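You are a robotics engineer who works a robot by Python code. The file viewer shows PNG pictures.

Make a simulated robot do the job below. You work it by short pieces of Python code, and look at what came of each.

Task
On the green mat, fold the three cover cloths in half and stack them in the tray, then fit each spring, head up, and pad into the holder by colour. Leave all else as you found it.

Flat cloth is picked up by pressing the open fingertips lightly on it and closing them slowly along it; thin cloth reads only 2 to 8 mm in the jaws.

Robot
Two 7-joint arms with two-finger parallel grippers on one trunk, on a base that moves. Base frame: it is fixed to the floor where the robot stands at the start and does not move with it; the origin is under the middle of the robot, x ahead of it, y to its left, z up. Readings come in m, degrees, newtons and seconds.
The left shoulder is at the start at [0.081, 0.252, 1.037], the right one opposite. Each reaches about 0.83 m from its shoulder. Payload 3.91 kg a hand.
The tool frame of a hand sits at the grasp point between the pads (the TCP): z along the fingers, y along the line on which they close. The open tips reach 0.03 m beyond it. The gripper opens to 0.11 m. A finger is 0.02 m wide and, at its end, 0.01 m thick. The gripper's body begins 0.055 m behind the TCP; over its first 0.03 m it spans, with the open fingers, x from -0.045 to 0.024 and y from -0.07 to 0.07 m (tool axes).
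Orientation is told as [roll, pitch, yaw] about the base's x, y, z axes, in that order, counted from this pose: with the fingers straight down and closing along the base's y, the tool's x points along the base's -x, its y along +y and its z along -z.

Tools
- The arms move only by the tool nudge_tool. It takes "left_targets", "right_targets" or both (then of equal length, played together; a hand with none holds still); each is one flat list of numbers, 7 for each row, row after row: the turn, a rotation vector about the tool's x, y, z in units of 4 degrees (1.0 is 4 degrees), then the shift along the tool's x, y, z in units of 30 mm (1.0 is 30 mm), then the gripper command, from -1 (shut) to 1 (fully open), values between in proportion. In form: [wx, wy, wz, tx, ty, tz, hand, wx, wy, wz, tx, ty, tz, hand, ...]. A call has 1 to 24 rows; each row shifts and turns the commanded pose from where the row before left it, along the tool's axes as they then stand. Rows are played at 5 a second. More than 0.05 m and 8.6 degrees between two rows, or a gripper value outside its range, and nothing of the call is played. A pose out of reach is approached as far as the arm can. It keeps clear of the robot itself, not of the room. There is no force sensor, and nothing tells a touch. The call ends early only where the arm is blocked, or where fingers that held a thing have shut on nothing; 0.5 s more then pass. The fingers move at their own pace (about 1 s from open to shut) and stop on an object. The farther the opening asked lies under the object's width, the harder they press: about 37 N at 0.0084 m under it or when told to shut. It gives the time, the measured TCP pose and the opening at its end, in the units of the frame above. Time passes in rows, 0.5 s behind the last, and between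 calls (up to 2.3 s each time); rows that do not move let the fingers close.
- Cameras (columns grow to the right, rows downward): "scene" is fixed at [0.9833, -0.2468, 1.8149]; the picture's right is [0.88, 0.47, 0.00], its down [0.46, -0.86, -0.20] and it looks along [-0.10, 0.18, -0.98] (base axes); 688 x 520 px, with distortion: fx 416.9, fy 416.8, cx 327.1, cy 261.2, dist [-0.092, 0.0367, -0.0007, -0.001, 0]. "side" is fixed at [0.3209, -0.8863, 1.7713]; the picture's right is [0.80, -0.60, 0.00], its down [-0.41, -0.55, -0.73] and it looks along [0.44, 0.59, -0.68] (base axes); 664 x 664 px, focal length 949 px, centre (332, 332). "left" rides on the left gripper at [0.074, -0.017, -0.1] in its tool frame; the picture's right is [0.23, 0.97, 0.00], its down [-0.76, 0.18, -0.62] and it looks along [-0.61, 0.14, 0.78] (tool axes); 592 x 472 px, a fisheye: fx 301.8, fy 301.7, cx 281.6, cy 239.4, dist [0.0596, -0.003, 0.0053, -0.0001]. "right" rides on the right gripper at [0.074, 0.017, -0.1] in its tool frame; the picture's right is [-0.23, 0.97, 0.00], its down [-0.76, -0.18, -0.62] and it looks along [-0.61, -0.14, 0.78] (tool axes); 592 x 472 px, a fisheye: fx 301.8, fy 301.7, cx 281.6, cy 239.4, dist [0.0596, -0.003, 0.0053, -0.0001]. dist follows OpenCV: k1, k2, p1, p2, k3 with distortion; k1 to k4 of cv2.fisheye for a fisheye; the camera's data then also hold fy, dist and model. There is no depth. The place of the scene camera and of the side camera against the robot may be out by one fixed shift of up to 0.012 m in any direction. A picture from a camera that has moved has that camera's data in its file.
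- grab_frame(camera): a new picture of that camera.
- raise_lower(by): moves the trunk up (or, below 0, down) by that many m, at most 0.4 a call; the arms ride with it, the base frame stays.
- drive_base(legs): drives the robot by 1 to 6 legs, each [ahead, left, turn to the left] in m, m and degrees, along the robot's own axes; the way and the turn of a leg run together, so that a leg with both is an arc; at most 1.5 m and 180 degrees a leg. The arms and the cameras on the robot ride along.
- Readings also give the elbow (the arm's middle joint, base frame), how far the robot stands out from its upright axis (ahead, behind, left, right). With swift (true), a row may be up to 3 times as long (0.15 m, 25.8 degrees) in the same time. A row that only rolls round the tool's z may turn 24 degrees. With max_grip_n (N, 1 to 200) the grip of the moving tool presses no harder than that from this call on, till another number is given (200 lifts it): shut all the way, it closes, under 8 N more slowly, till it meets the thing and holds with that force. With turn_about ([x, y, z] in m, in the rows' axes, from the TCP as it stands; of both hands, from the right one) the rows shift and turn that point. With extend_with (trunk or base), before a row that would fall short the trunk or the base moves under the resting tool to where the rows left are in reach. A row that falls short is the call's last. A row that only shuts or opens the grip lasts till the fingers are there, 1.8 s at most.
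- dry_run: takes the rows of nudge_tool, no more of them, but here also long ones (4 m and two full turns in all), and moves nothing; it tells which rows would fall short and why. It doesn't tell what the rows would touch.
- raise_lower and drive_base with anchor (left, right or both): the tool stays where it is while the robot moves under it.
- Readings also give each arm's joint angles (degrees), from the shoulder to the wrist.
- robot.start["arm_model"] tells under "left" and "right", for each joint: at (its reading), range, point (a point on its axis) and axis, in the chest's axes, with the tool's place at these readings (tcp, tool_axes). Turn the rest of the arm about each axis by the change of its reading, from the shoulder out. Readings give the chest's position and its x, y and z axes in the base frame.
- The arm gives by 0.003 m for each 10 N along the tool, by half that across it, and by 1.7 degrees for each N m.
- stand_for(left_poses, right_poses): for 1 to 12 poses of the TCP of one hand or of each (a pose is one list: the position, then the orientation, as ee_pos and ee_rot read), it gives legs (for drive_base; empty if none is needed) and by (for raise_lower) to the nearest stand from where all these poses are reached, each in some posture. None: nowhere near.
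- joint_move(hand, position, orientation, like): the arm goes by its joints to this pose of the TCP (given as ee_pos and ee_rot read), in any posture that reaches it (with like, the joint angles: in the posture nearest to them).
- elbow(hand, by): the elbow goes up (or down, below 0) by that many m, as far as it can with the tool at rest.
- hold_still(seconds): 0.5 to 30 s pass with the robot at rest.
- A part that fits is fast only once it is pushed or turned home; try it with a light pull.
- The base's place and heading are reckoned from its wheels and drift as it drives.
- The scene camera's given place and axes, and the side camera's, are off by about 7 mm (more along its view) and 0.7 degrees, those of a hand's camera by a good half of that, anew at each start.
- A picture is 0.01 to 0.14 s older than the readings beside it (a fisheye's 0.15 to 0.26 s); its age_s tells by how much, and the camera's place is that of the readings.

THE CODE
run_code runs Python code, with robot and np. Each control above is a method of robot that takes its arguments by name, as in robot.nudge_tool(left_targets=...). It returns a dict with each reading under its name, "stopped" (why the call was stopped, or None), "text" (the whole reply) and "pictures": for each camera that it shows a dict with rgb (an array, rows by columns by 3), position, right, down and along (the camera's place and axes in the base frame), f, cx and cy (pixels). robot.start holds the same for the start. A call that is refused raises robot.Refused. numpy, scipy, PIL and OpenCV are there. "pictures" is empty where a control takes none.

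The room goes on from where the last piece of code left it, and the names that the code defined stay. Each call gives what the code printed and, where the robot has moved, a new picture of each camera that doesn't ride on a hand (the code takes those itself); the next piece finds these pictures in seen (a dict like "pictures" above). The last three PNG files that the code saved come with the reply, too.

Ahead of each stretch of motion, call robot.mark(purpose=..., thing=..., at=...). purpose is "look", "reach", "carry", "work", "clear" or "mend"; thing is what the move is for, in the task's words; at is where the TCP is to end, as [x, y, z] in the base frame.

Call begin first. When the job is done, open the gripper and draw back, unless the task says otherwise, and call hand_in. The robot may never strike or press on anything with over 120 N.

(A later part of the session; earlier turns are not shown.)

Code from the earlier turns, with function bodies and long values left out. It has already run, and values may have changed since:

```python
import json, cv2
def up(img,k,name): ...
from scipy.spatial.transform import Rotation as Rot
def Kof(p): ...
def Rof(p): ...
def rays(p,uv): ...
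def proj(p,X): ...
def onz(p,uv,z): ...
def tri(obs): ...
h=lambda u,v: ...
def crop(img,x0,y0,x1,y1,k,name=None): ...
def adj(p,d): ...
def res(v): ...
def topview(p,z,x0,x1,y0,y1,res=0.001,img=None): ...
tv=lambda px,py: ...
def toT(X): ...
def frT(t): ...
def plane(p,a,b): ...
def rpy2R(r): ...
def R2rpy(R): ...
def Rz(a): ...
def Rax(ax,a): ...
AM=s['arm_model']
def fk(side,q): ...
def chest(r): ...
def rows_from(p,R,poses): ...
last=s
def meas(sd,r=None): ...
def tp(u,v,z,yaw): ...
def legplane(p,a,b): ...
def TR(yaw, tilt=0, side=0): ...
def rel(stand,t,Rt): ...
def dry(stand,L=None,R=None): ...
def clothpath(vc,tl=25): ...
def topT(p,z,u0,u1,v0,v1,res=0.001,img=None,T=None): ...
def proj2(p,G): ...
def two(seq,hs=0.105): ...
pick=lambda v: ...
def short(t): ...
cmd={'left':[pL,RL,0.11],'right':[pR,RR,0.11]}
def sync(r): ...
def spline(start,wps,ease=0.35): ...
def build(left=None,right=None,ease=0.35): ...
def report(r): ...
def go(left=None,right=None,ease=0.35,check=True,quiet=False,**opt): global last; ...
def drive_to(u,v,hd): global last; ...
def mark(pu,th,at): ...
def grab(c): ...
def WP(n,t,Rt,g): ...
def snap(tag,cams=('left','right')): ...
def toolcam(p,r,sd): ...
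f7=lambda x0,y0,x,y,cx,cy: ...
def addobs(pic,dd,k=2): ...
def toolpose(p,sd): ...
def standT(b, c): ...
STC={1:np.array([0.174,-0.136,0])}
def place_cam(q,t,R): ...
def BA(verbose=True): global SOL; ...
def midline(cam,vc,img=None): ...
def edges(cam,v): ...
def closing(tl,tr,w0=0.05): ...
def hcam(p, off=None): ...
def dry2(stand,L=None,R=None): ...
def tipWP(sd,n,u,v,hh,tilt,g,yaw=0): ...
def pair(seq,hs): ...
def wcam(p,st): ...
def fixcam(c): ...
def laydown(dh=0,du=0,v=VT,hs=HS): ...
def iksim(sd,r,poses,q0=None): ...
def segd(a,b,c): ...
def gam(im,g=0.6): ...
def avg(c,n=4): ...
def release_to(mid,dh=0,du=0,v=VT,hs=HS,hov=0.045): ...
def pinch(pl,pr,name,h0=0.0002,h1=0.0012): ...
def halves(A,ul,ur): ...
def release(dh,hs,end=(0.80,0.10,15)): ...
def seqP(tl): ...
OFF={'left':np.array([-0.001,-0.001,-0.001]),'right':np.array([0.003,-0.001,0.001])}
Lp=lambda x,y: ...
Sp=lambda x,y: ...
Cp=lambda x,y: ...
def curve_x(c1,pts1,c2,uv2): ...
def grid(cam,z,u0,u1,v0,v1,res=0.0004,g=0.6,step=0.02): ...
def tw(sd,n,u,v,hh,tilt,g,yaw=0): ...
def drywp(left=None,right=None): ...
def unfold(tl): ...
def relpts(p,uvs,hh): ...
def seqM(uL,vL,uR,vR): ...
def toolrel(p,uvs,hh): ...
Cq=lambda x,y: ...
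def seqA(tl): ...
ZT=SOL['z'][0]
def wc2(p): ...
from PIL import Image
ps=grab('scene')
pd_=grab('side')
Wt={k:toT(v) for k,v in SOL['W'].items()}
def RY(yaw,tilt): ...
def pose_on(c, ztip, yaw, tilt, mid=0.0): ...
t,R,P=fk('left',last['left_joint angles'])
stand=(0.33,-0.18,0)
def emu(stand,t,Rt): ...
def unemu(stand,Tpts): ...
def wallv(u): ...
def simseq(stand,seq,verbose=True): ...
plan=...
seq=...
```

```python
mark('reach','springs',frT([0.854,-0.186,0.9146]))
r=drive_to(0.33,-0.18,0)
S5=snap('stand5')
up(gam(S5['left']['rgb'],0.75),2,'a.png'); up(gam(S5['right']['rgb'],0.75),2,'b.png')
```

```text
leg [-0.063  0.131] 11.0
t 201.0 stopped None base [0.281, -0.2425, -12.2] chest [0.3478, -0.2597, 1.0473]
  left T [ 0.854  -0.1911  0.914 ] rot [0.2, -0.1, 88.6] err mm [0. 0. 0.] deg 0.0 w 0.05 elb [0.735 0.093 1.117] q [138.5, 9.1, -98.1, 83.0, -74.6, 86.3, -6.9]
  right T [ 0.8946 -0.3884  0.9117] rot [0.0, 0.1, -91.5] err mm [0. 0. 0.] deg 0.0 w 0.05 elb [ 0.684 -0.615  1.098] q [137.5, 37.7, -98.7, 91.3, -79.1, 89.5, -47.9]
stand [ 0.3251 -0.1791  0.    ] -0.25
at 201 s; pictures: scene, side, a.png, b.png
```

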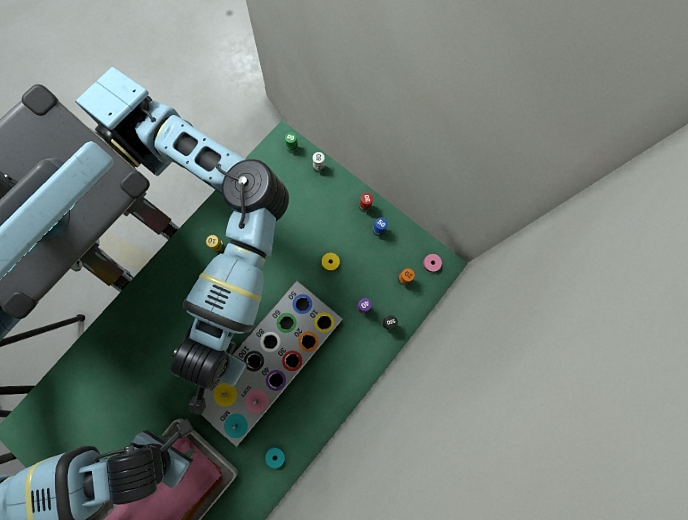

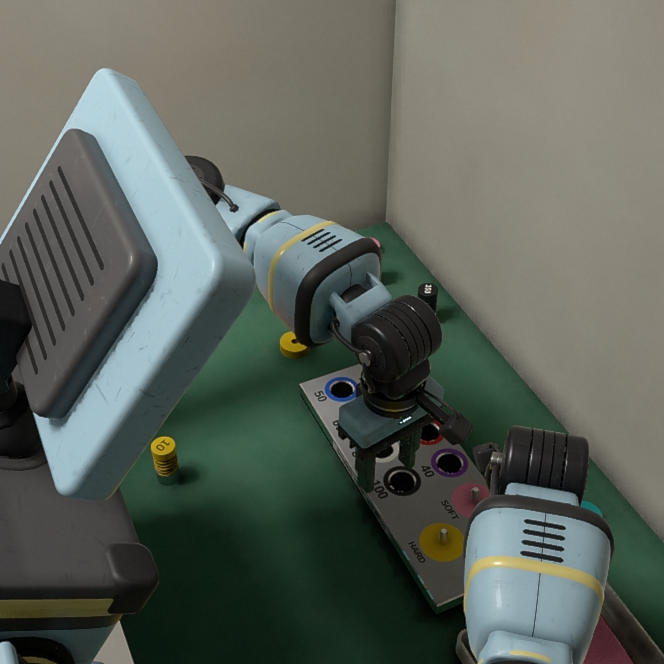

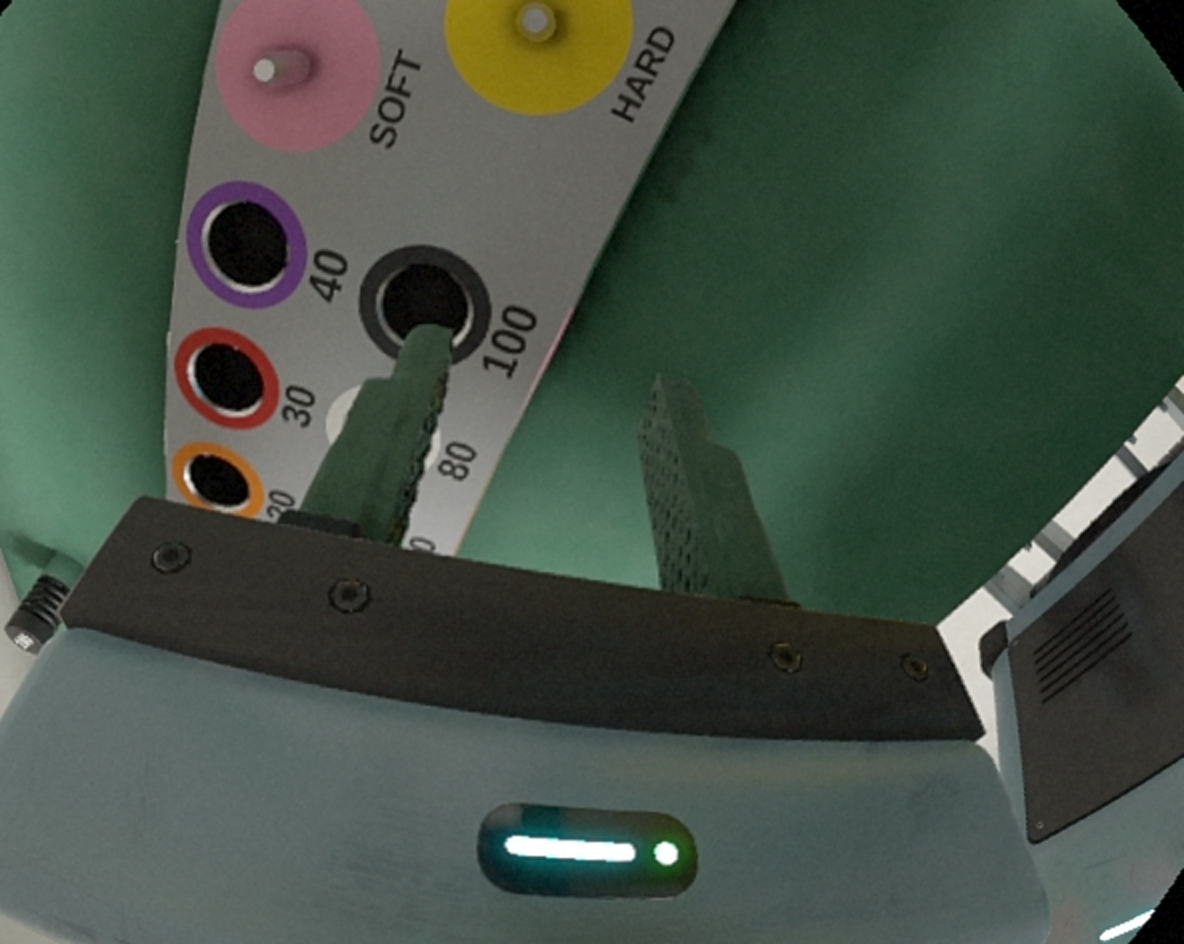

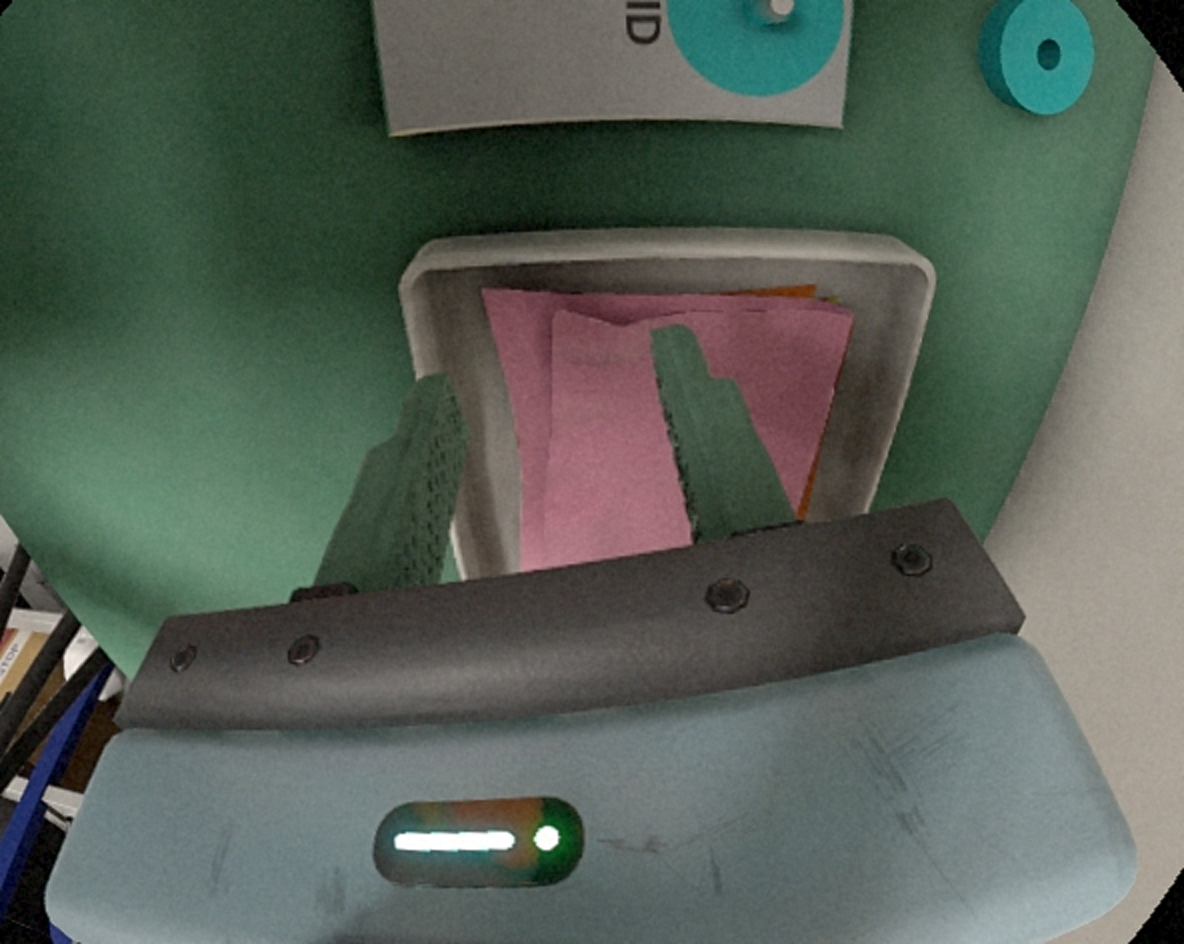

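```python
from scipy.ndimage import map_coordinates, gaussian_filter
from scipy.optimize import least_squares
def apic(sd,n=4):
    ps=[grab(sd) for i in range(n)]; p=dict(ps[-1]); p['cam']=sd; p['rgb']=np.clip(np.mean([q['rgb'].astype(float) for q in ps],0)+.5,0,255).astype(np.uint8); p['f32']=np.mean([q['rgb'].astype(float) for q in ps],0); p['w']=last[sd+'_grip_width']; return p
def boxpts(x0,x1,y0,y1,z0,z1,n=6):
    g=np.linspace(0,1,n); P=np.array([[x0+(x1-x0)*a,y0+(y1-y0)*b,z0+(z1-z0)*c] for a in g for b in g for c in g]); return P
def gmask(sd,w,extra=None):
    HC=SOL['HC'][sd]; m=np.zeros((472,592),np.uint8); B=[]
    for s in(1,-1):
        B+=[boxpts(-.011,.011,s*(w/2-.001),s*(w/2+.0115),0.0,0.031),boxpts(-.012,.012,s*(w/2-.001),s*(w/2+.019),-0.055,0.012)]
    for y in np.arange(-0.08,0.08,0.01): B.append(boxpts(-.045,.026,y,y+.011,-0.09,-0.054))
    if extra is not None: B+=extra
    for b in B: cv2.fillConvexPoly(m,cv2.convexHull(proj(HC,b).round().astype(np.int32)),1)
    m[330:]=1
    return cv2.dilate(m,np.ones((5,5),np.uint8))
def circ(c,r,n=60,a0=0,a1=360):
    a=np.radians(np.linspace(a0,a1,n,endpoint=(a1-a0)<360)); return np.asarray(c)+r*np.c_[np.cos(a),np.sin(a),0*a]
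def findedge(img,uv,nrm,rng,mask=None):
    s=np.arange(-rng,rng+.01,0.25); P=uv[:,None,:]+s[None,:,None]*nrm[:,None,:]
    I=np.stack([map_coordinates(img[...,c],[P[...,1],P[...,0]],order=1,mode='nearest') for c in range(3)],-1)
    G=np.linalg.norm(I[:,4:]-I[:,:-4],axis=2); s2=s[2:-2]; Gw=G*np.exp(-0.5*(s2/(rng*0.9))**2); k=Gw.argmax(1); off=np.zeros(len(uv)); st=G[np.arange(len(uv)),k]
    for i in range(len(uv)):
        lo=max(k[i]-5,0);hi=min(k[i]+6,len(s2)); wv=np.clip(G[i,lo:hi]-0.5*st[i],0,None); off[i]=(wv*s2[lo:hi]).sum()/max(wv.sum(),1e-9)
    ok=(k>0)&(k<len(s2)-1)&(uv[:,0]>4)&(uv[:,0]<587)&(uv[:,1]>4)&(uv[:,1]<467)
    if mask is not None:
        ij=np.clip(uv.round().astype(int),0,[591,471]); ok&=mask[ij[:,1],ij[:,0]]==0
    return uv+off[:,None]*nrm,st,ok
def normals(uv,closed=True):
    d=np.gradient(uv,axis=0) if not closed else (np.roll(uv,-1,0)-np.roll(uv,1,0))
    n=np.c_[d[:,1],-d[:,0]]; return n/np.maximum(np.linalg.norm(n,axis=1,keepdims=True),1e-9)
def camat(sd,t,R,rgb=None):
    q=place_cam(SOL['HC'][sd],t,R); q['t']=t;q['R']=R; q['rgb']=rgb; return q
RINGR={'h':0.024,'p':0.026}
HOLD={k:SOL['W'][k].copy() for k in SOL['W'] if k[:2] in('h_','p_')}
def fit_holder(p,off0,rngs=(8,4,2,2),extra=None,names=None,freeR=False,rot0=None,srot=0.3,show=None,thr=8):
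    sd=p['cam']; t0,R0_=toolpose(p,sd); img=gaussian_filter(255*(p['f32']/255)**0.7,(0.6,0.6,0)); mask=gmask(sd,p['w'],extra)
    names=names or list(HOLD); r0=np.zeros(3) if rot0 is None else rot0; x=np.r_[frT(off0),r0,0,0]
    def C(x): return camat(sd,t0+x[:3],Rot.from_rotvec(x[3:6]).as_matrix()@R0_)
    def pts(x,n): return circ(HOLD[n],RINGR[n[0]]+x[6 if n[0]=='h' else 7])
    for rng in rngs:
        c=C(x); E=[]
        for n in names:
            uv=proj(c,pts(x,n)); nr=normals(uv); e,st,ok=findedge(img,uv,nr,rng,mask); ok&=st>thr
            if ok.sum()>=8: E.append((n,ok,e,nr))
        def res(x):
            c=C(x); return np.concatenate([((proj(c,pts(x,n))-e)*nr).sum(1)[ok]/0.5 for n,ok,e,nr in E]+[(x[3:6]-r0)/np.radians(srot)*3,x[6:]/(0.002 if freeR else 1e-5)])
        so=least_squares(res,x,x_scale=0.001,loss='cauchy',f_scale=1.0 if rng<3 else 3); x=so.x
    c=C(x); rr=so.fun[:-5]*0.5
    print('holder fit off mm',(toT(x[:3])*1000).round(2),'rot',np.degrees(toT(x[3:6])).round(2),'dr',(x[6:]*1000).round(2),'n',len(rr),'med px',np.median(abs(rr)).round(2),[n for n,*_ in E])
    if show:
        k=2; im=cv2.resize(gam(p['rgb'],0.7),None,fx=k,fy=k,interpolation=cv2.INTER_CUBIC)
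        for n,ok,e,nr in E:
            for a in proj(c,pts(x,n))[ok]: cv2.circle(im,tuple((a*k+(k-1)/2).round().astype(int)),1,(0,255,255),-1)
        Image.fromarray(im).save(show)
    c['rgb']=p['rgb']; return c,x
P5=apic('left'); P5r=apic('right')
c5,x5=fit_holder(P5,OFF['left'],rngs=(14,10,6,3,2,2),freeR=True,show='a.png')
```

```text
holder fit off mm [-0.39  4.92  0.85] rot [ 0.02 -0.02  0.18] dr [-8.72  1.32] n 271 med px 0.28 ['h_black', 'h_or', 'h_pur', 'h_red', 'p_hard', 'p_soft']
at 201 s; pictures: a.png
```

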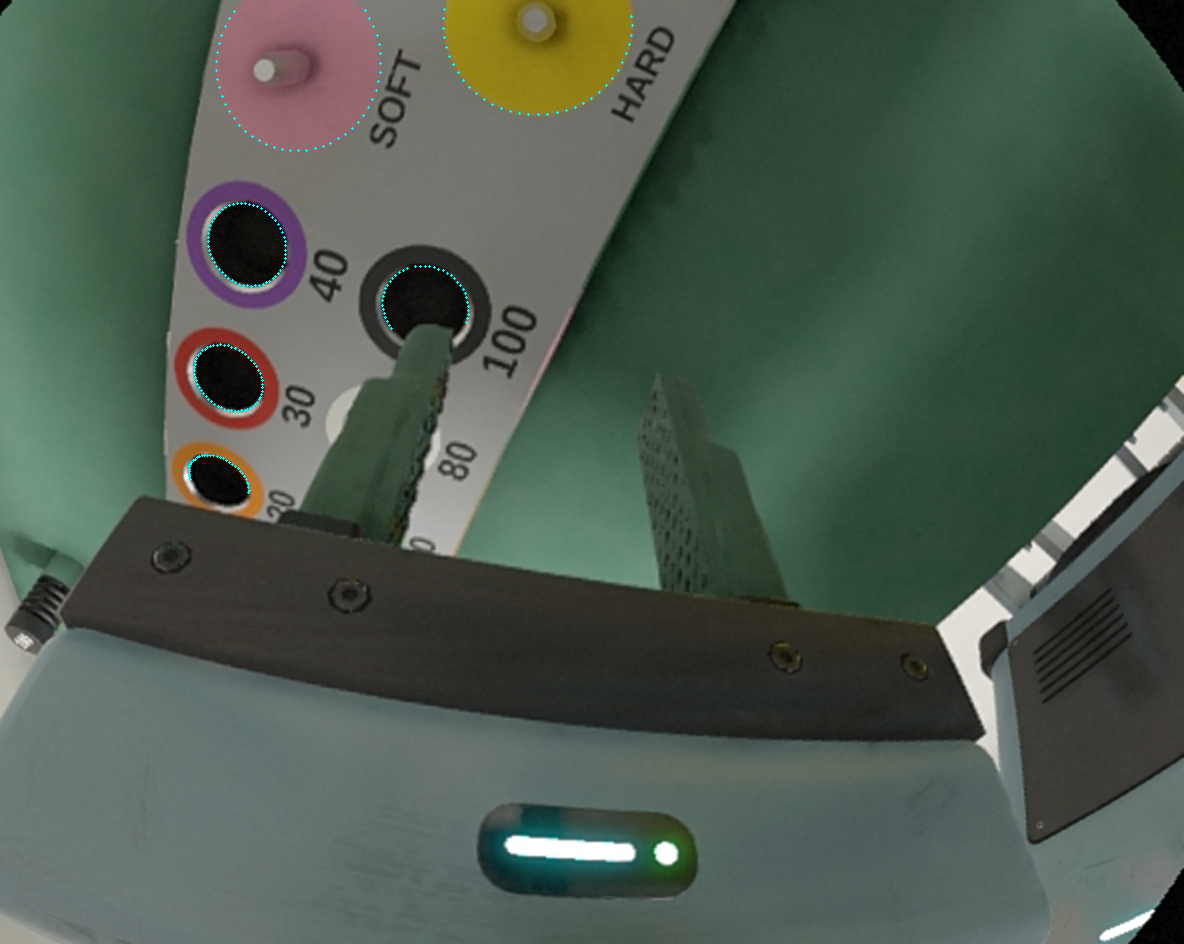

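```python
RINGR['p']=0.0273; RINGR['h']=0.0232
c5,x5=fit_holder(P5,toT(x5[:3]),rngs=(3,3,2,2),freeR=True,show='a.png')
RINGR['h']+=x5[6]; RINGR['p']+=x5[7]; print(RINGR)
im=grid(c5,0.8200,0.85,1.0,-0.30,-0.07,res=0.0002,step=0.01); Image.fromarray(im).save('b.png')
```

```text
holder fit off mm [-0.16  4.71 -0.5 ] rot [-0.07  0.04  0.34] dr [ 0.21 -0.25] n 272 med px 0.16 ['h_black', 'h_or', 'h_pur', 'h_red', 'p_hard', 'p_soft']
{'h': np.float64(0.023406767938297234), 'p': np.float64(0.027053164496339578)}
at 201 s; pictures: a.png, b.png
```

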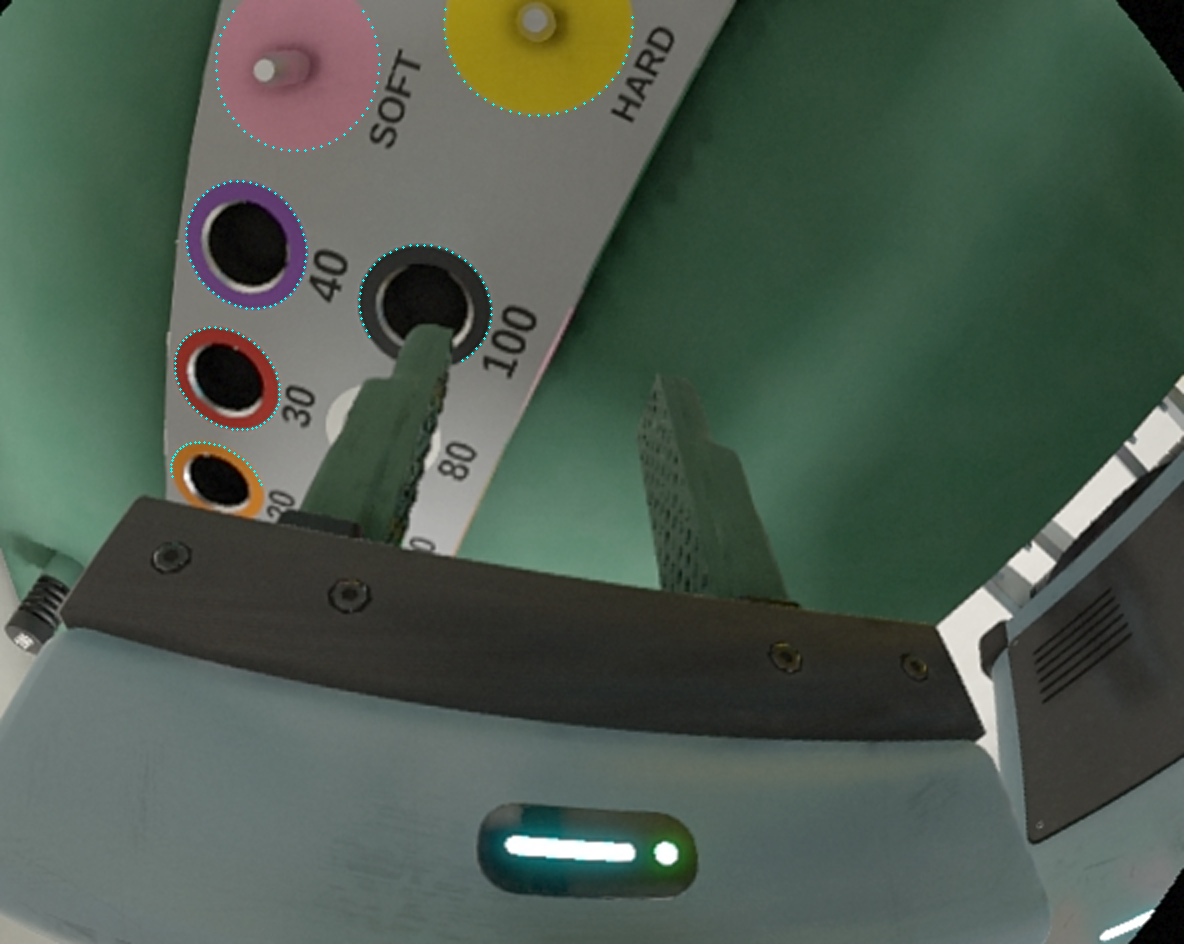

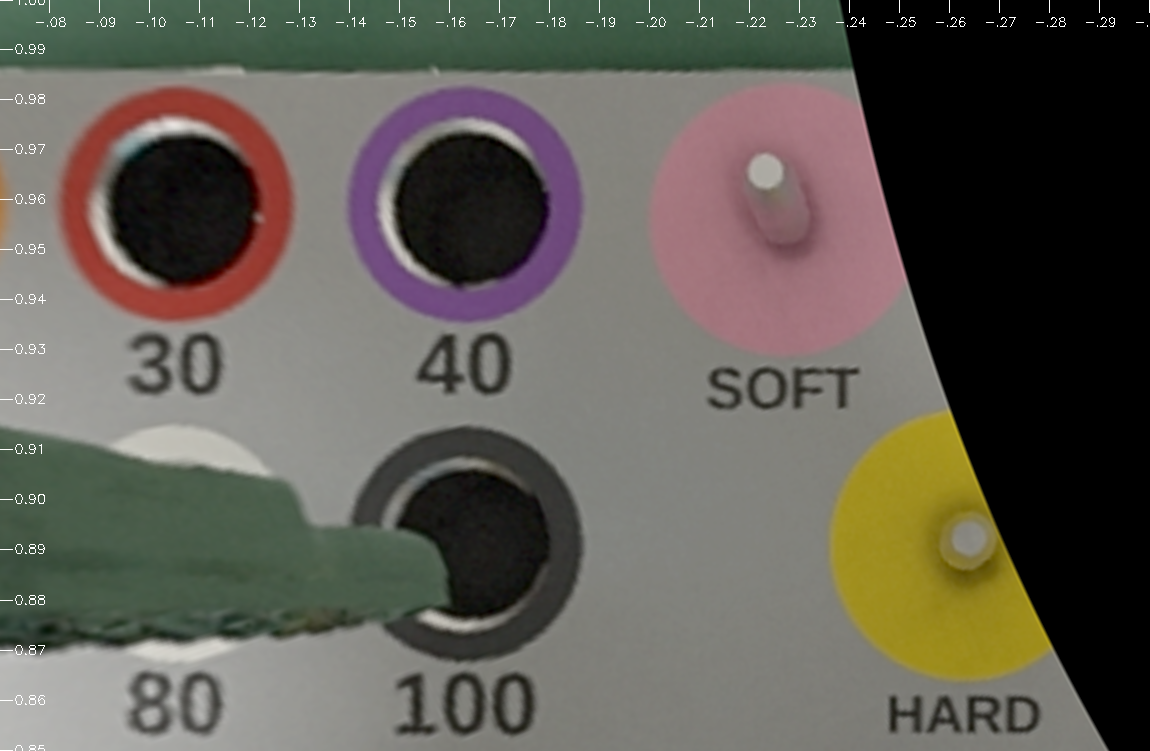

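```python
OFF['left']=toT(x5[:3]).copy(); 
OFF['right']=OFF['left']+np.array([-0.004,0.0,0.002])
def pw(sd,n,c,ztip,yaw,tilt,g,off=None,mid=0.0):
    t,R=pose_on(c,ztip,yaw,tilt,mid); return WP(n,t-(OFF[sd] if off is None else off),R,g)
c=Wt['s_red']
L=[pw('left',8,(0.848,0.07),0.105,70,0,0.055),pw('left',8,(c[0]+0.001,c[1]),0.078,45,0,0.055)]
Rr=[pw('right',16,(0.87,-0.54),0.10,-15,0,0.05)]
o=iksim('right',last,spline(cmd['right'],Rr,0.6)); print(o[-1][0].round(0),o[-1][1][3].round(3))
mark('reach','red spring',L[-1][1])
r=go(left=L,right=Rr,ease=0.5)
P=apic('left'); up(gam(P['rgb'],0.7),2,'a.png')
```

```text
[ 138.   57.  -97.   93.  -82.   95. -129.] [ 0.609 -0.699  1.084]
t 205.2 stopped None base [0.281, -0.2421, -12.2] chest [0.3476, -0.2587, 1.0474]
  left T [0.8509 0.2992 0.907 ] rot [-0.2, 0.1, 33.3] err mm [0.  0.4 0.5] deg 0.34 w 0.0561 elb [0.552 0.372 1.068] q [138.3, 69.6, -98.8, 88.9, -84.9, 94.8, -115.5]
  right T [ 0.8734 -0.5434  0.927 ] rot [0.1, 0.1, -27.1] err mm [-0.8  1.3  0.5] deg 0.21 w 0.05 elb [ 0.608 -0.698  1.083] q [137.9, 57.4, -96.0, 93.3, -82.0, 95.5, -129.2]
at 205 s; pictures: scene, side, a.png
```

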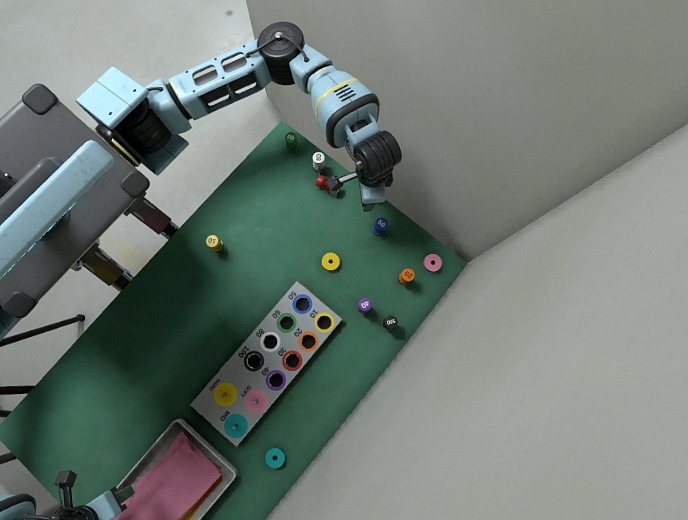

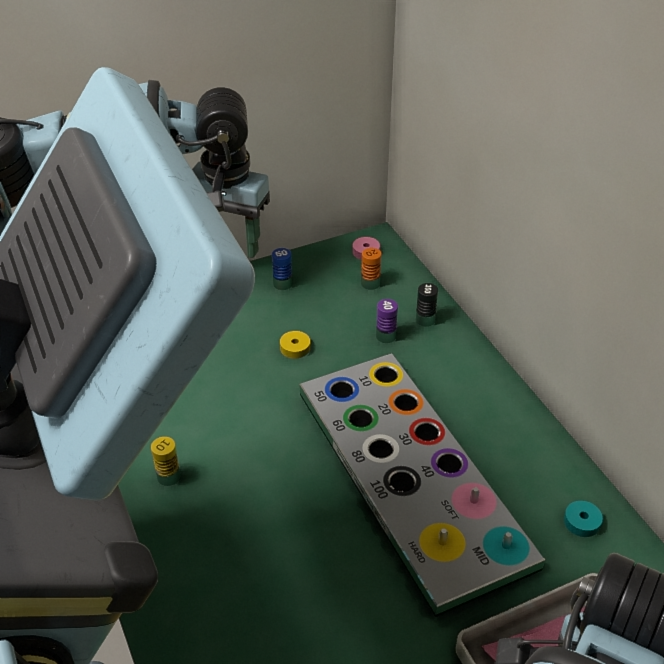

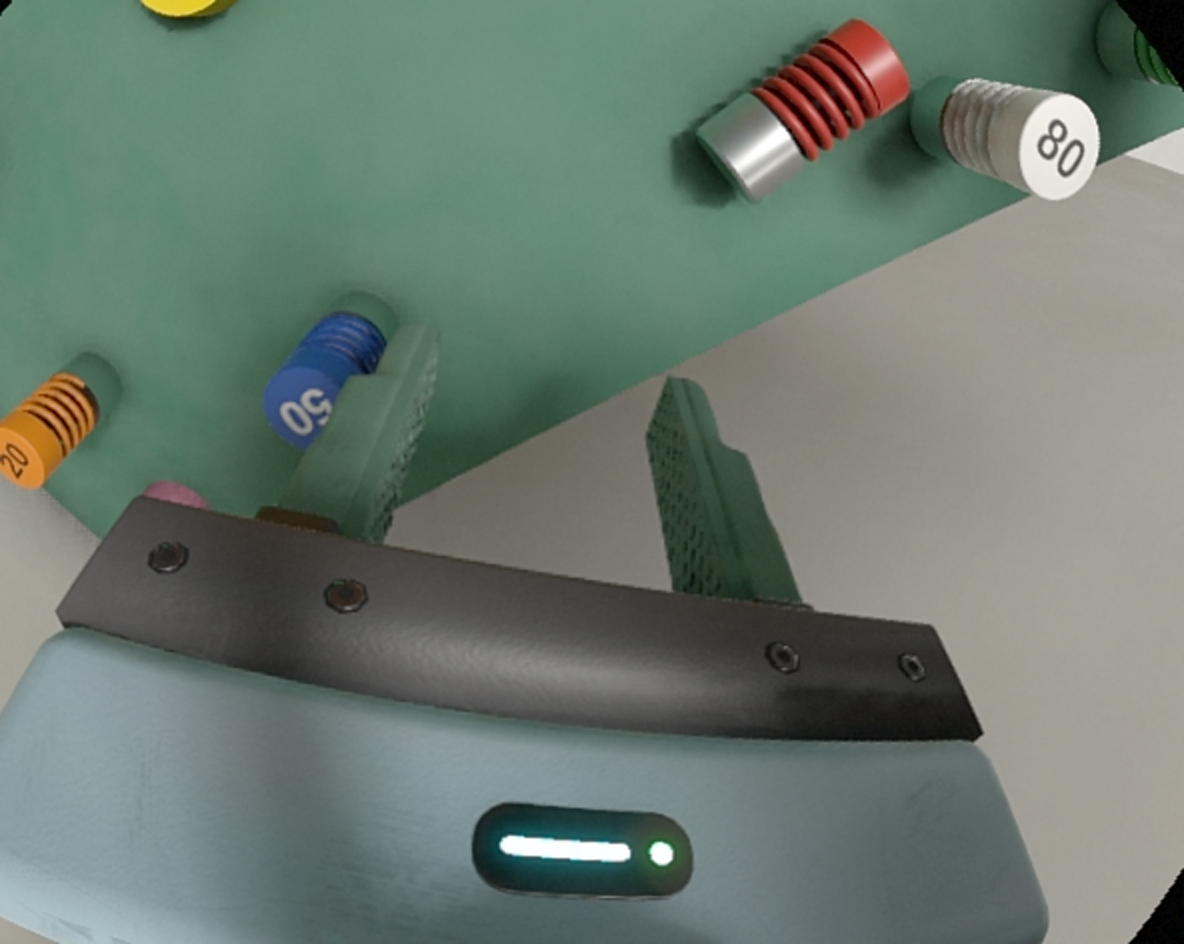

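```python
PR0=P
cw=wc2(P)
im=grid(cw,ZT+0.015,0.62,0.95,0.15,0.40,res=0.0003,step=0.02,g=0.75); Image.fromarray(im).save('a.png')
sc=fixcam('scene'); sc['rgb']=np.clip(avg('scene',4),0,255).astype(np.uint8)
im=grid(sc,ZT+0.015,0.55,1.15,-0.05,0.45,res=0.0006,step=0.05,g=0.75); Image.fromarray(im).save('b.png')
P2=apic('left',2); print('change',np.abs(P2['f32']-P['f32'])[0:110,330:470].mean(),np.abs(P2['f32']-P['f32'])[0:110,130:270].mean())
print(r['text'][:1500])
```

```text
change 2.1591612554112554 2.5860064935064937
time: 205.2
left_ee_pos: [0.8944, 0.1165, 0.907]
left_ee_rot: [-0.2, 0.1, 33.3]
left_grip_width: 0.0561
left_joint angles: [138.3, 69.6, -98.8, 88.9, -84.9, 94.8, -115.5]
left_elbow: [0.617, 0.2499, 1.0681]
right_ee_pos: [0.7419, -0.7125, 0.927]
right_ee_rot: [0.1, 0.1, -27.1]
right_grip_width: 0.05
right_joint angles: [137.9, 57.4, -96.0, 93.3, -82.0, 95.5, -129.2]
right_elbow: [0.45, -0.8091, 1.0831]
left joints allow a turn about the tool's z of: [50.0, -280.0]
right joints allow a turn about the tool's z of: [300.0, -40.0]
trunk travel left (down, up): [-0.297, 0.217]
robot x, y, heading: [0.281, -0.2421, -12.2]
stands out: [0.6, 0.32, 0.62, 0.59]
chest position: [0.3476, -0.2587, 1.0474]
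chest axes: [[0.8131, -0.1737, -0.5555], [0.209, 0.9779, 0.0], [0.5433, -0.1161, 0.8315]]
at 205 s; pictures: a.png, b.png
```

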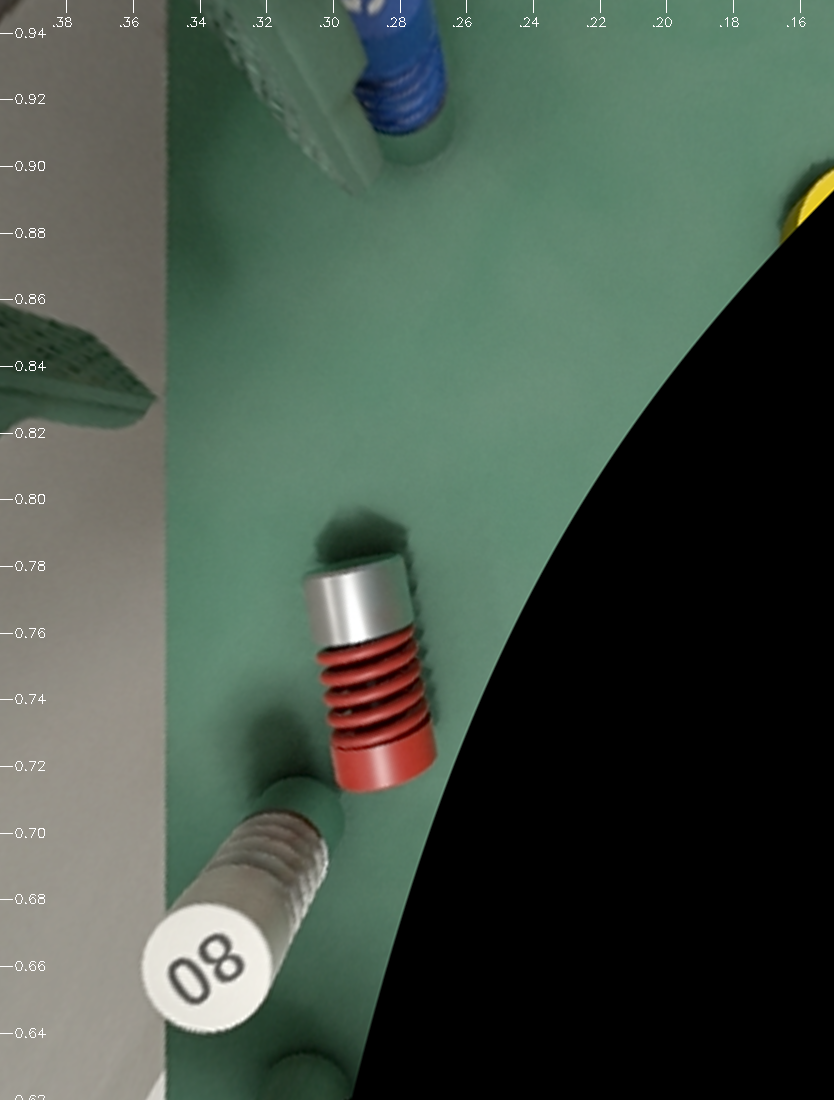

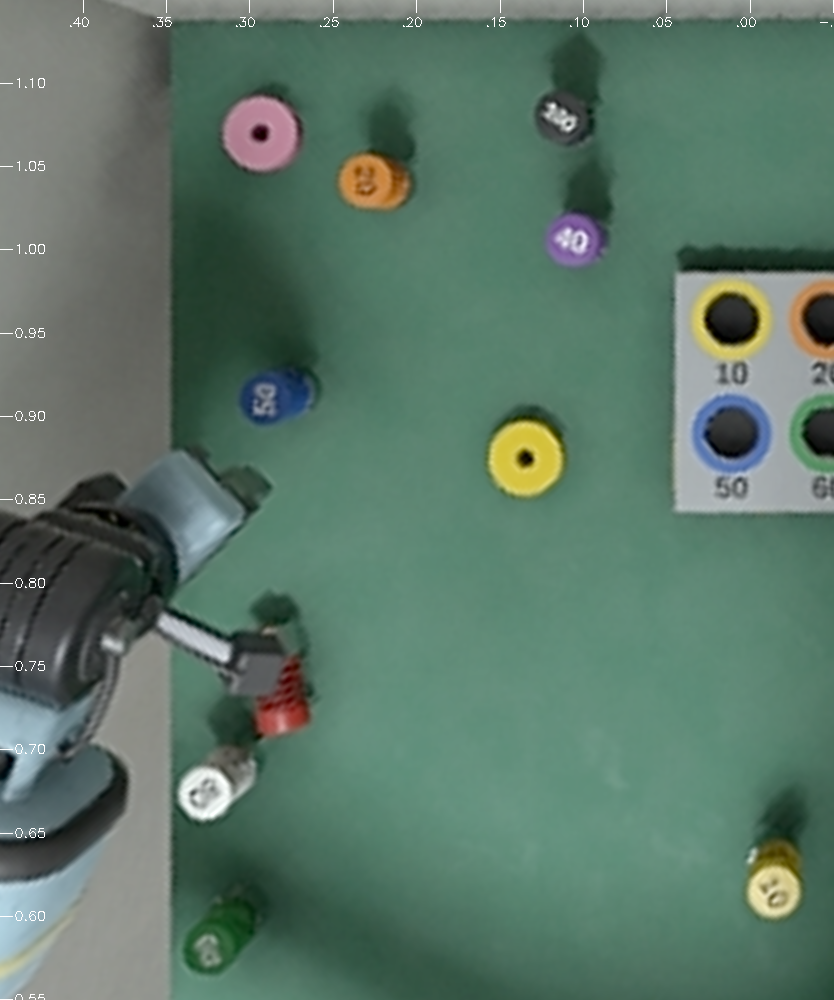

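```python
ZM=0.7977; HS=0.0611; RS=0.015
def fit_circle(c,p,X0,r0,rngs=(6,4,2,2),freer=True,a0=0,a1=360,thr=5,mask=None,freez=False,n=72):
    img=gaussian_filter(255*(p['f32']/255)**0.7,(0.6,0.6,0)); 
    if mask is None: mask=gmask(p['cam'],p['w'])
    x=np.r_[X0,r0]
    for rng in rngs:
        uv=proj(c,circ(x[:3],x[3],n,a0,a1)); nr=normals(uv,a1-a0>=360); e,st,ok=findedge(img,uv,nr,rng,mask); ok&=st>thr
        def res(x): return np.r_[((proj(c,circ(x[:3],x[3],n,a0,a1))-e)*nr).sum(1)[ok]/0.5,(x[2]-X0[2])/(0.01 if freez else 1e-5),(x[3]-r0)/(0.01 if freer else 1e-5)]
        so=least_squares(res,x,x_scale=0.001,loss='cauchy',f_scale=1.0 if rng<3 else 3); x=so.x
    return x,np.median(abs(so.fun[:-2]))*0.5,ok.sum()
def draw(c,curves,box=None,k=4,g=0.7,col=(0,255,255)):
    UV=[proj(c,P_) for P_ in curves]
    if box is None:
        A=np.concatenate(UV); box=(max(int(A[:,0].min())-25,0),max(int(A[:,1].min())-25,0),min(int(A[:,0].max())+25,592),min(int(A[:,1].max())+25,472))
    im=crop(gam(c['rgb'],g),*box,k).copy()
    for uv in UV:
        for a in uv: cv2.circle(im,tuple(((a-box[:2])*k+(k-1)/2).round().astype(int)),1,col,-1)
    return im
def cylcurves(top,axis,L=HS,r=RS,ss=(0,0.014,0.043,0.0611),n=36):
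    axis=np.asarray(axis,float)/np.linalg.norm(axis); e1=np.cross(axis,[0.3,0.5,0.8]); e1/=np.linalg.norm(e1); e2=np.cross(axis,e1); a=np.linspace(0,2*np.pi,n,endpoint=False)
    return [top+s*axis+r*(np.outer(np.cos(a),e1)+np.outer(np.sin(a),e2)) for s in ss]
ims=[]
for nme in('s_white','s_blue'):
    x,m,n=fit_circle(cw,P,SOL['W'][nme],RS); print(nme,toT(x[:3]).round(4),x[3].round(5),m,n,'vs W',((toT(x[:3])-Wt[nme])*1000).round(1))
    ims.append(draw(cw,cylcurves(x[:3],[0,0,-1],r=x[3]),k=6))
for i,im in enumerate(ims): Image.fromarray(im).save('ab'[i]+'.png')
d=frT([np.cos(np.radians(9.5)),np.sin(np.radians(9.5)),0])
Image.fromarray(draw(cw,cylcurves(frT([0.750,0.289,ZM+0.015])-d*HS/2,d),k=6)).save('c.png')
```

```text
s_white [0.6902 0.3108 0.8588] 0.01221 0.542843512689039 29 vs W [-0.2  1.3 -0. ]
s_blue [0.9109 0.284  0.8589] 0.02121 0.31348325620861084 16 vs W [-4.2  8.   0. ]
at 205 s; pictures: a.png, b.png, c.png
```

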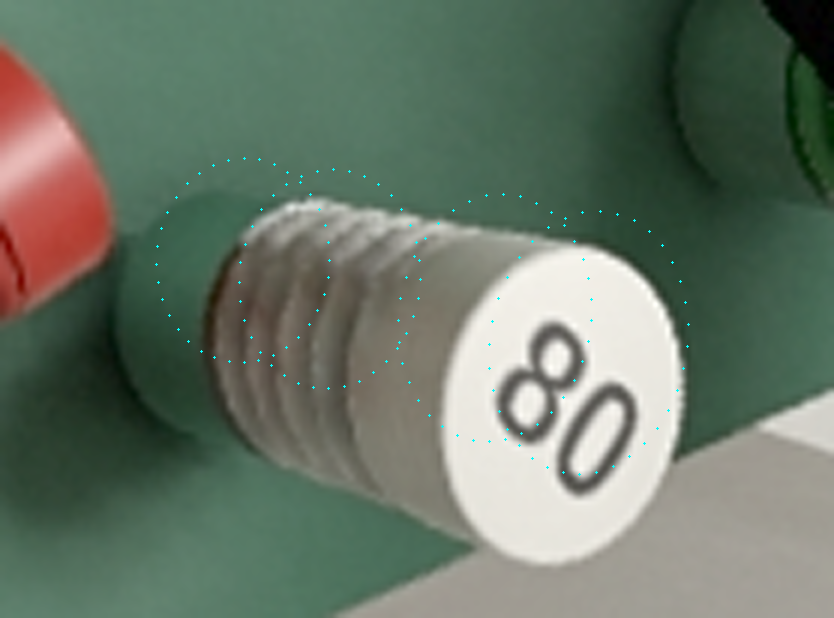

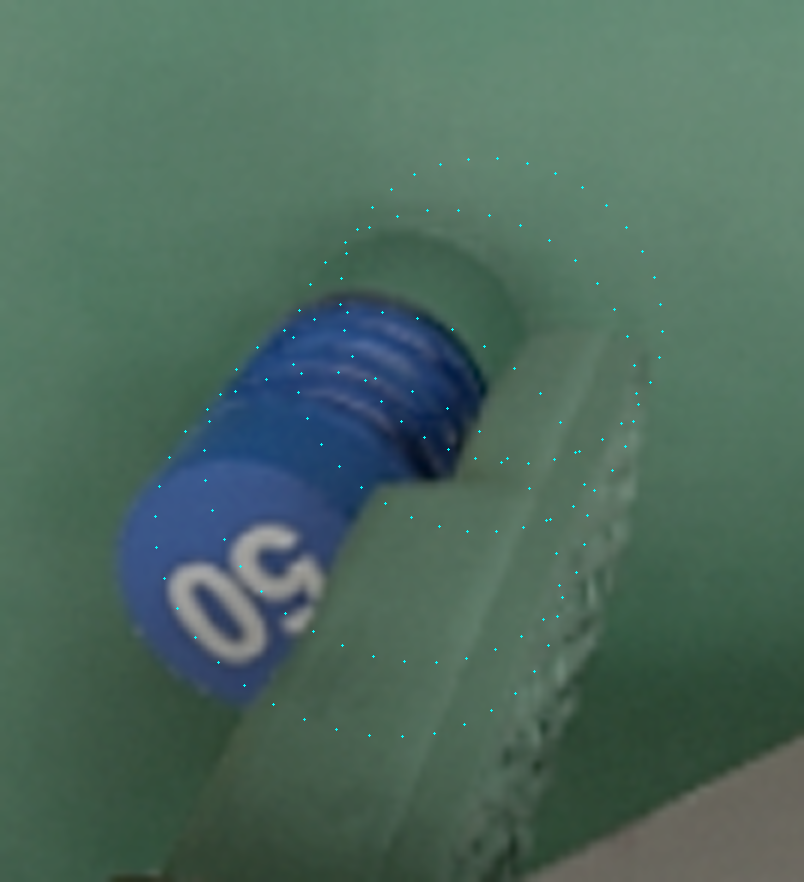

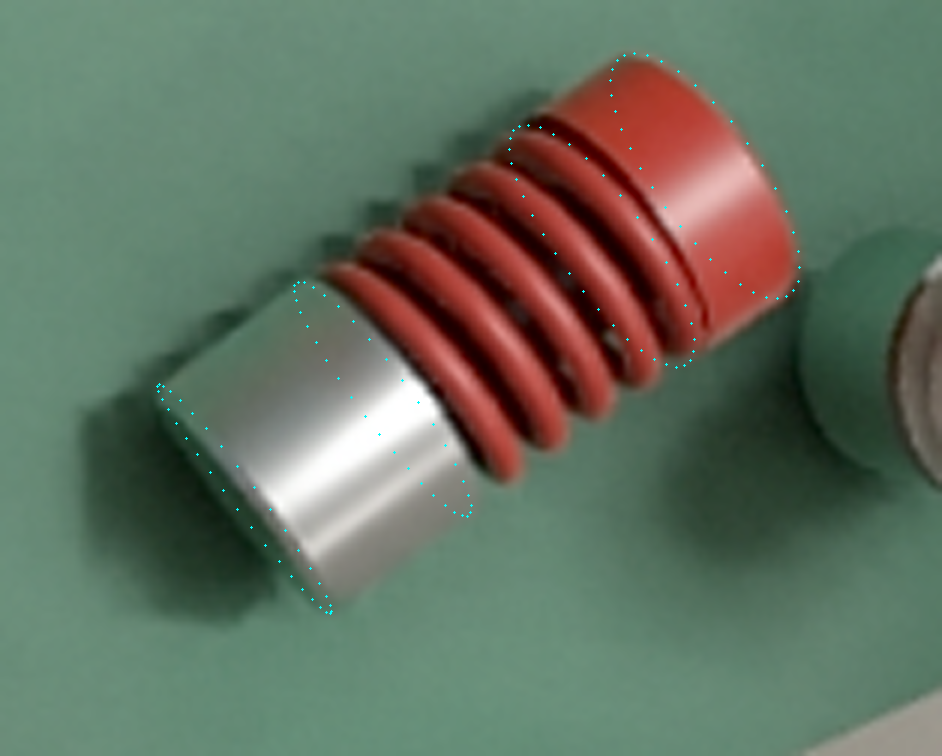

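```python
def fit_cam(p,circles,off0,rngs=(4,3,2,2),rot0=None,srot=0.3,sz=0.01,thr=5,mask=None,freer=True):
    # circles: list of (X, r, a0, a1, group)
    sd=p['cam']; t0,R0_=toolpose(p,sd); img=gaussian_filter(255*(p['f32']/255)**0.7,(0.6,0.6,0))
    if mask is None: mask=gmask(sd,p['w'])
    r0=np.zeros(3) if rot0 is None else rot0; x=np.r_[frT(off0),r0,0,0]; z0=x[2]
    def C(x): return camat(sd,t0+x[:3],Rot.from_rotvec(x[3:6]).as_matrix()@R0_)
    def pts(x,k): X,r_,a0,a1,gp=circles[k]; return circ(X,r_+x[6+gp],60,a0,a1)
    for rng in rngs:
        c=C(x); E=[]
        for k in range(len(circles)):
            uv=proj(c,pts(x,k)); nr=normals(uv,circles[k][3]-circles[k][2]>=360); e,st,ok=findedge(img,uv,nr,rng,mask); ok&=st>thr
            if ok.sum()>=6: E.append((k,ok,e,nr))
        def res(x):
            c=C(x); return np.concatenate([((proj(c,pts(x,k))-e)*nr).sum(1)[ok]/0.5 for k,ok,e,nr in E]+[(x[3:6]-r0)/np.radians(srot)*3,x[6:]/(0.002 if freer else 1e-5),[(x[2]-z0)/sz*3]])
        so=least_squares(res,x,x_scale=0.001,loss='cauchy',f_scale=1.0 if rng<3 else 3); x=so.x
    c=C(x); c['rgb']=p['rgb']; rr=so.fun[:-6]*0.5
    print('fit off mm',(toT(x[:3])*1000).round(2),'rot',np.degrees(toT(x[3:6])).round(2),'dr',(x[6:]*1000).round(2),'n',len(rr),'med px',np.median(abs(rr)).round(2))
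    return c,x
c0=hcam(P)
for nme,uv in(('s_white',(1059,146)),('s_blue',(303,403)),('s_or',(15,455))):
    X=onz(c0,[h(*uv)],SOL['W'][nme][2]-OFF['left'][2])[0]; print(nme,((Wt[nme]-toT(X))*1000).round(1))
```

```text
s_white [-4.6 -0.7 -0.5]
s_blue [-6.6  3.3 -0.5]
s_or [-7.8  3.7 -0.5]
at 205 s; pictures: none, as the robot has not moved
```

```python
CI=[(SOL['W'][n],RS,0,360,0) for n in('s_white','s_blue','s_or')]
Xw=SOL['W']['s_white'].copy(); 
CI+=[(SOL['W']['d_yel'],0.022,0,360,1)]
c6,x6=fit_cam(P,CI,np.array([-0.0058,0.0015,0.0]),rngs=(6,4,3,2,2),srot=0.6)
for i,nme in enumerate(('s_white','s_blue')):
    Image.fromarray(draw(c6,cylcurves(SOL['W'][nme],[0,0,-1],r=RS+x6[6],ss=(0,0.012,0.041,0.0611)),k=6)).save('ab'[i]+'.png')
print('tip height',c6['t'][2]-0.03-ZM)
cv=[]
for n in('s_white','s_blue','s_or','s_green'): cv+=cylcurves(SOL['W'][n],[0,0,-1],ss=(0,0.0611))
cv+=[circ(SOL['W']['d_yel'],0.022),circ(SOL['W']['d_pink'],0.022),frT(np.c_[np.linspace(0.55,1.1,60),np.full(60,0.3523),np.full(60,ZM)])]
Image.fromarray(draw(c6,cv,box=(0,0,592,300),k=2)).save('c.png')
```

```text
fit off mm [-5.76  0.79 -2.69] rot [0.01 0.   0.43] dr [-0.43  0.49] n 100 med px 0.09
tip height 0.07684042055429074
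at 205 s; pictures: a.png, b.png, c.png
```

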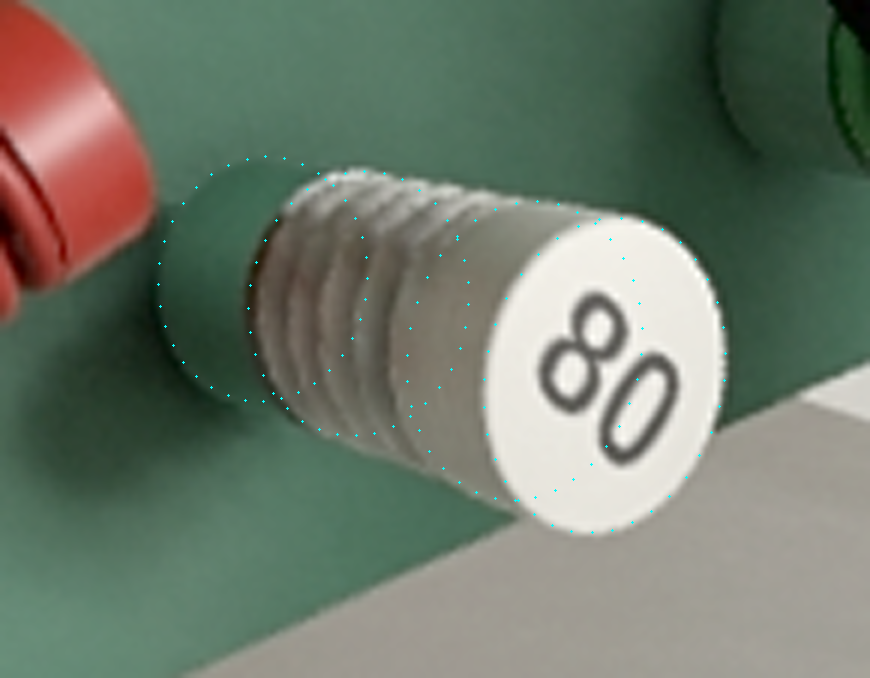

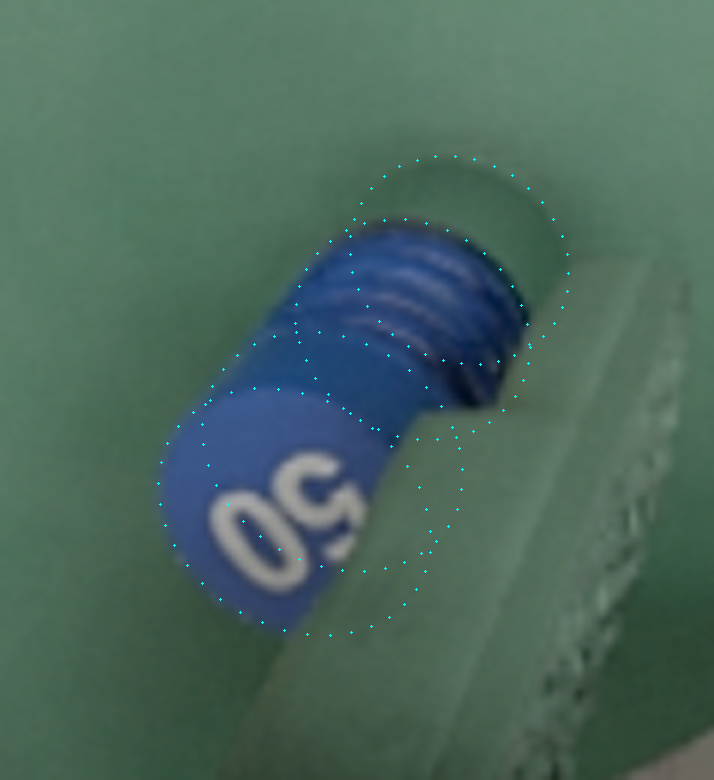

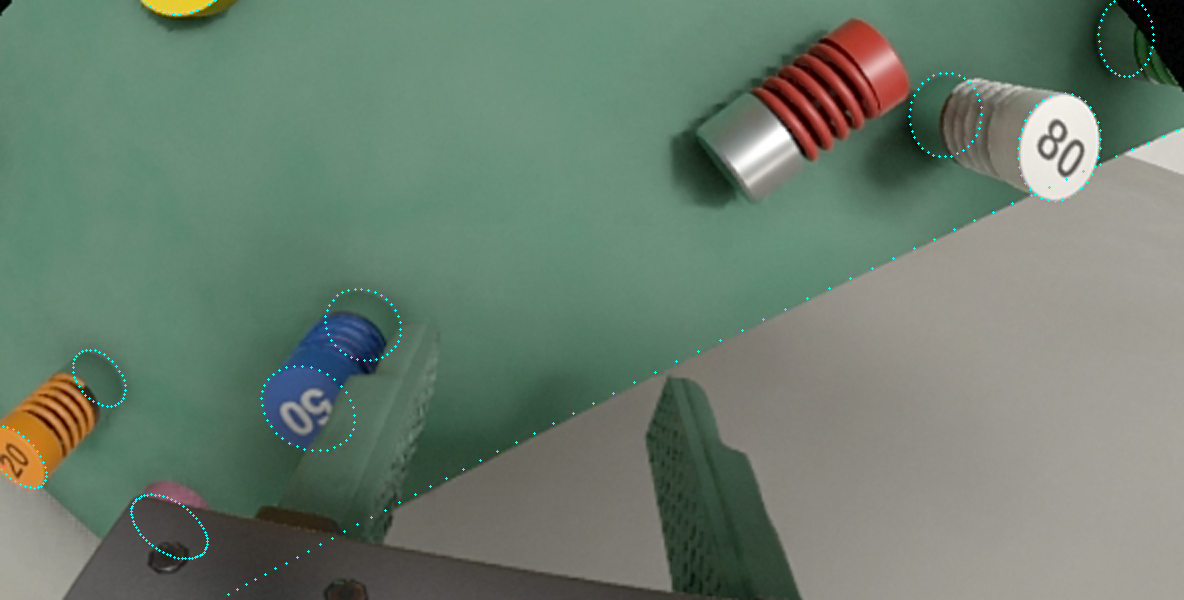

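```python
ZT=ZM
RS=0.0147
DATA=[]  # (joint angles, told t, told R, true t, true R)
def adddata(p,c): 
    t0,R0_=toolpose(p,p['cam']); DATA.append((p['cam'],np.array(p['q']),t0,R0_,c['t'].copy(),c['R'].copy()))
P5['q']=[138.5, 9.1, -98.1, 83.0, -74.6, 86.3, -6.9]; P['q']=last['left_joint angles']; adddata(P5,c5); adddata(P,c6)
_apic=apic
def apic(sd,n=4):
    p=_apic(sd,n); p['q']=last[sd+'_joint angles']; return p
# lying red spring in true frame
def fit_lying(c,p,x0):
    pass
OFF['left']=np.array([-0.0058,-0.0003,-0.0027])
c=Wt['s_white']
L=[pw('left',5,(c[0]+0.022,c[1]),0.080,45,0,0.052),pw('left',2,c,0.068,45,0,0.052),pw('left',3,c,0.039,45,0,0.052)]
L+=[(1,L[-1][1],L[-1][2],0.0)]
mark('reach','white spring',L[-1][1])
r=go(left=L,ease=0.4,max_grip_n=200)
P=apic('left'); up(gam(P['rgb'],0.7),2,'a.png')
```

```text
t 208.3 stopped None base [0.281, -0.2421, -12.2] chest [0.3478, -0.2586, 1.0464]
  left T [0.6953 0.3094 0.8696] rot [-0.1, 0.0, 33.4] err mm [-0.9 -0.4  0.2] deg 0.36 w 0.029 elb [0.403 0.405 1.028] q [139.0, 96.8, -99.4, 120.1, -88.6, 95.7, -111.0]
  right T [ 0.8737 -0.5434  0.9267] rot [0.1, 0.1, -27.0] err mm [-0.4  1.3  0.2] deg 0.15 w 0.05 elb [ 0.609 -0.697  1.083] q [138.3, 57.4, -96.2, 93.2, -81.8, 95.5, -129.2]
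at 208 s; pictures: scene, side, a.png
```

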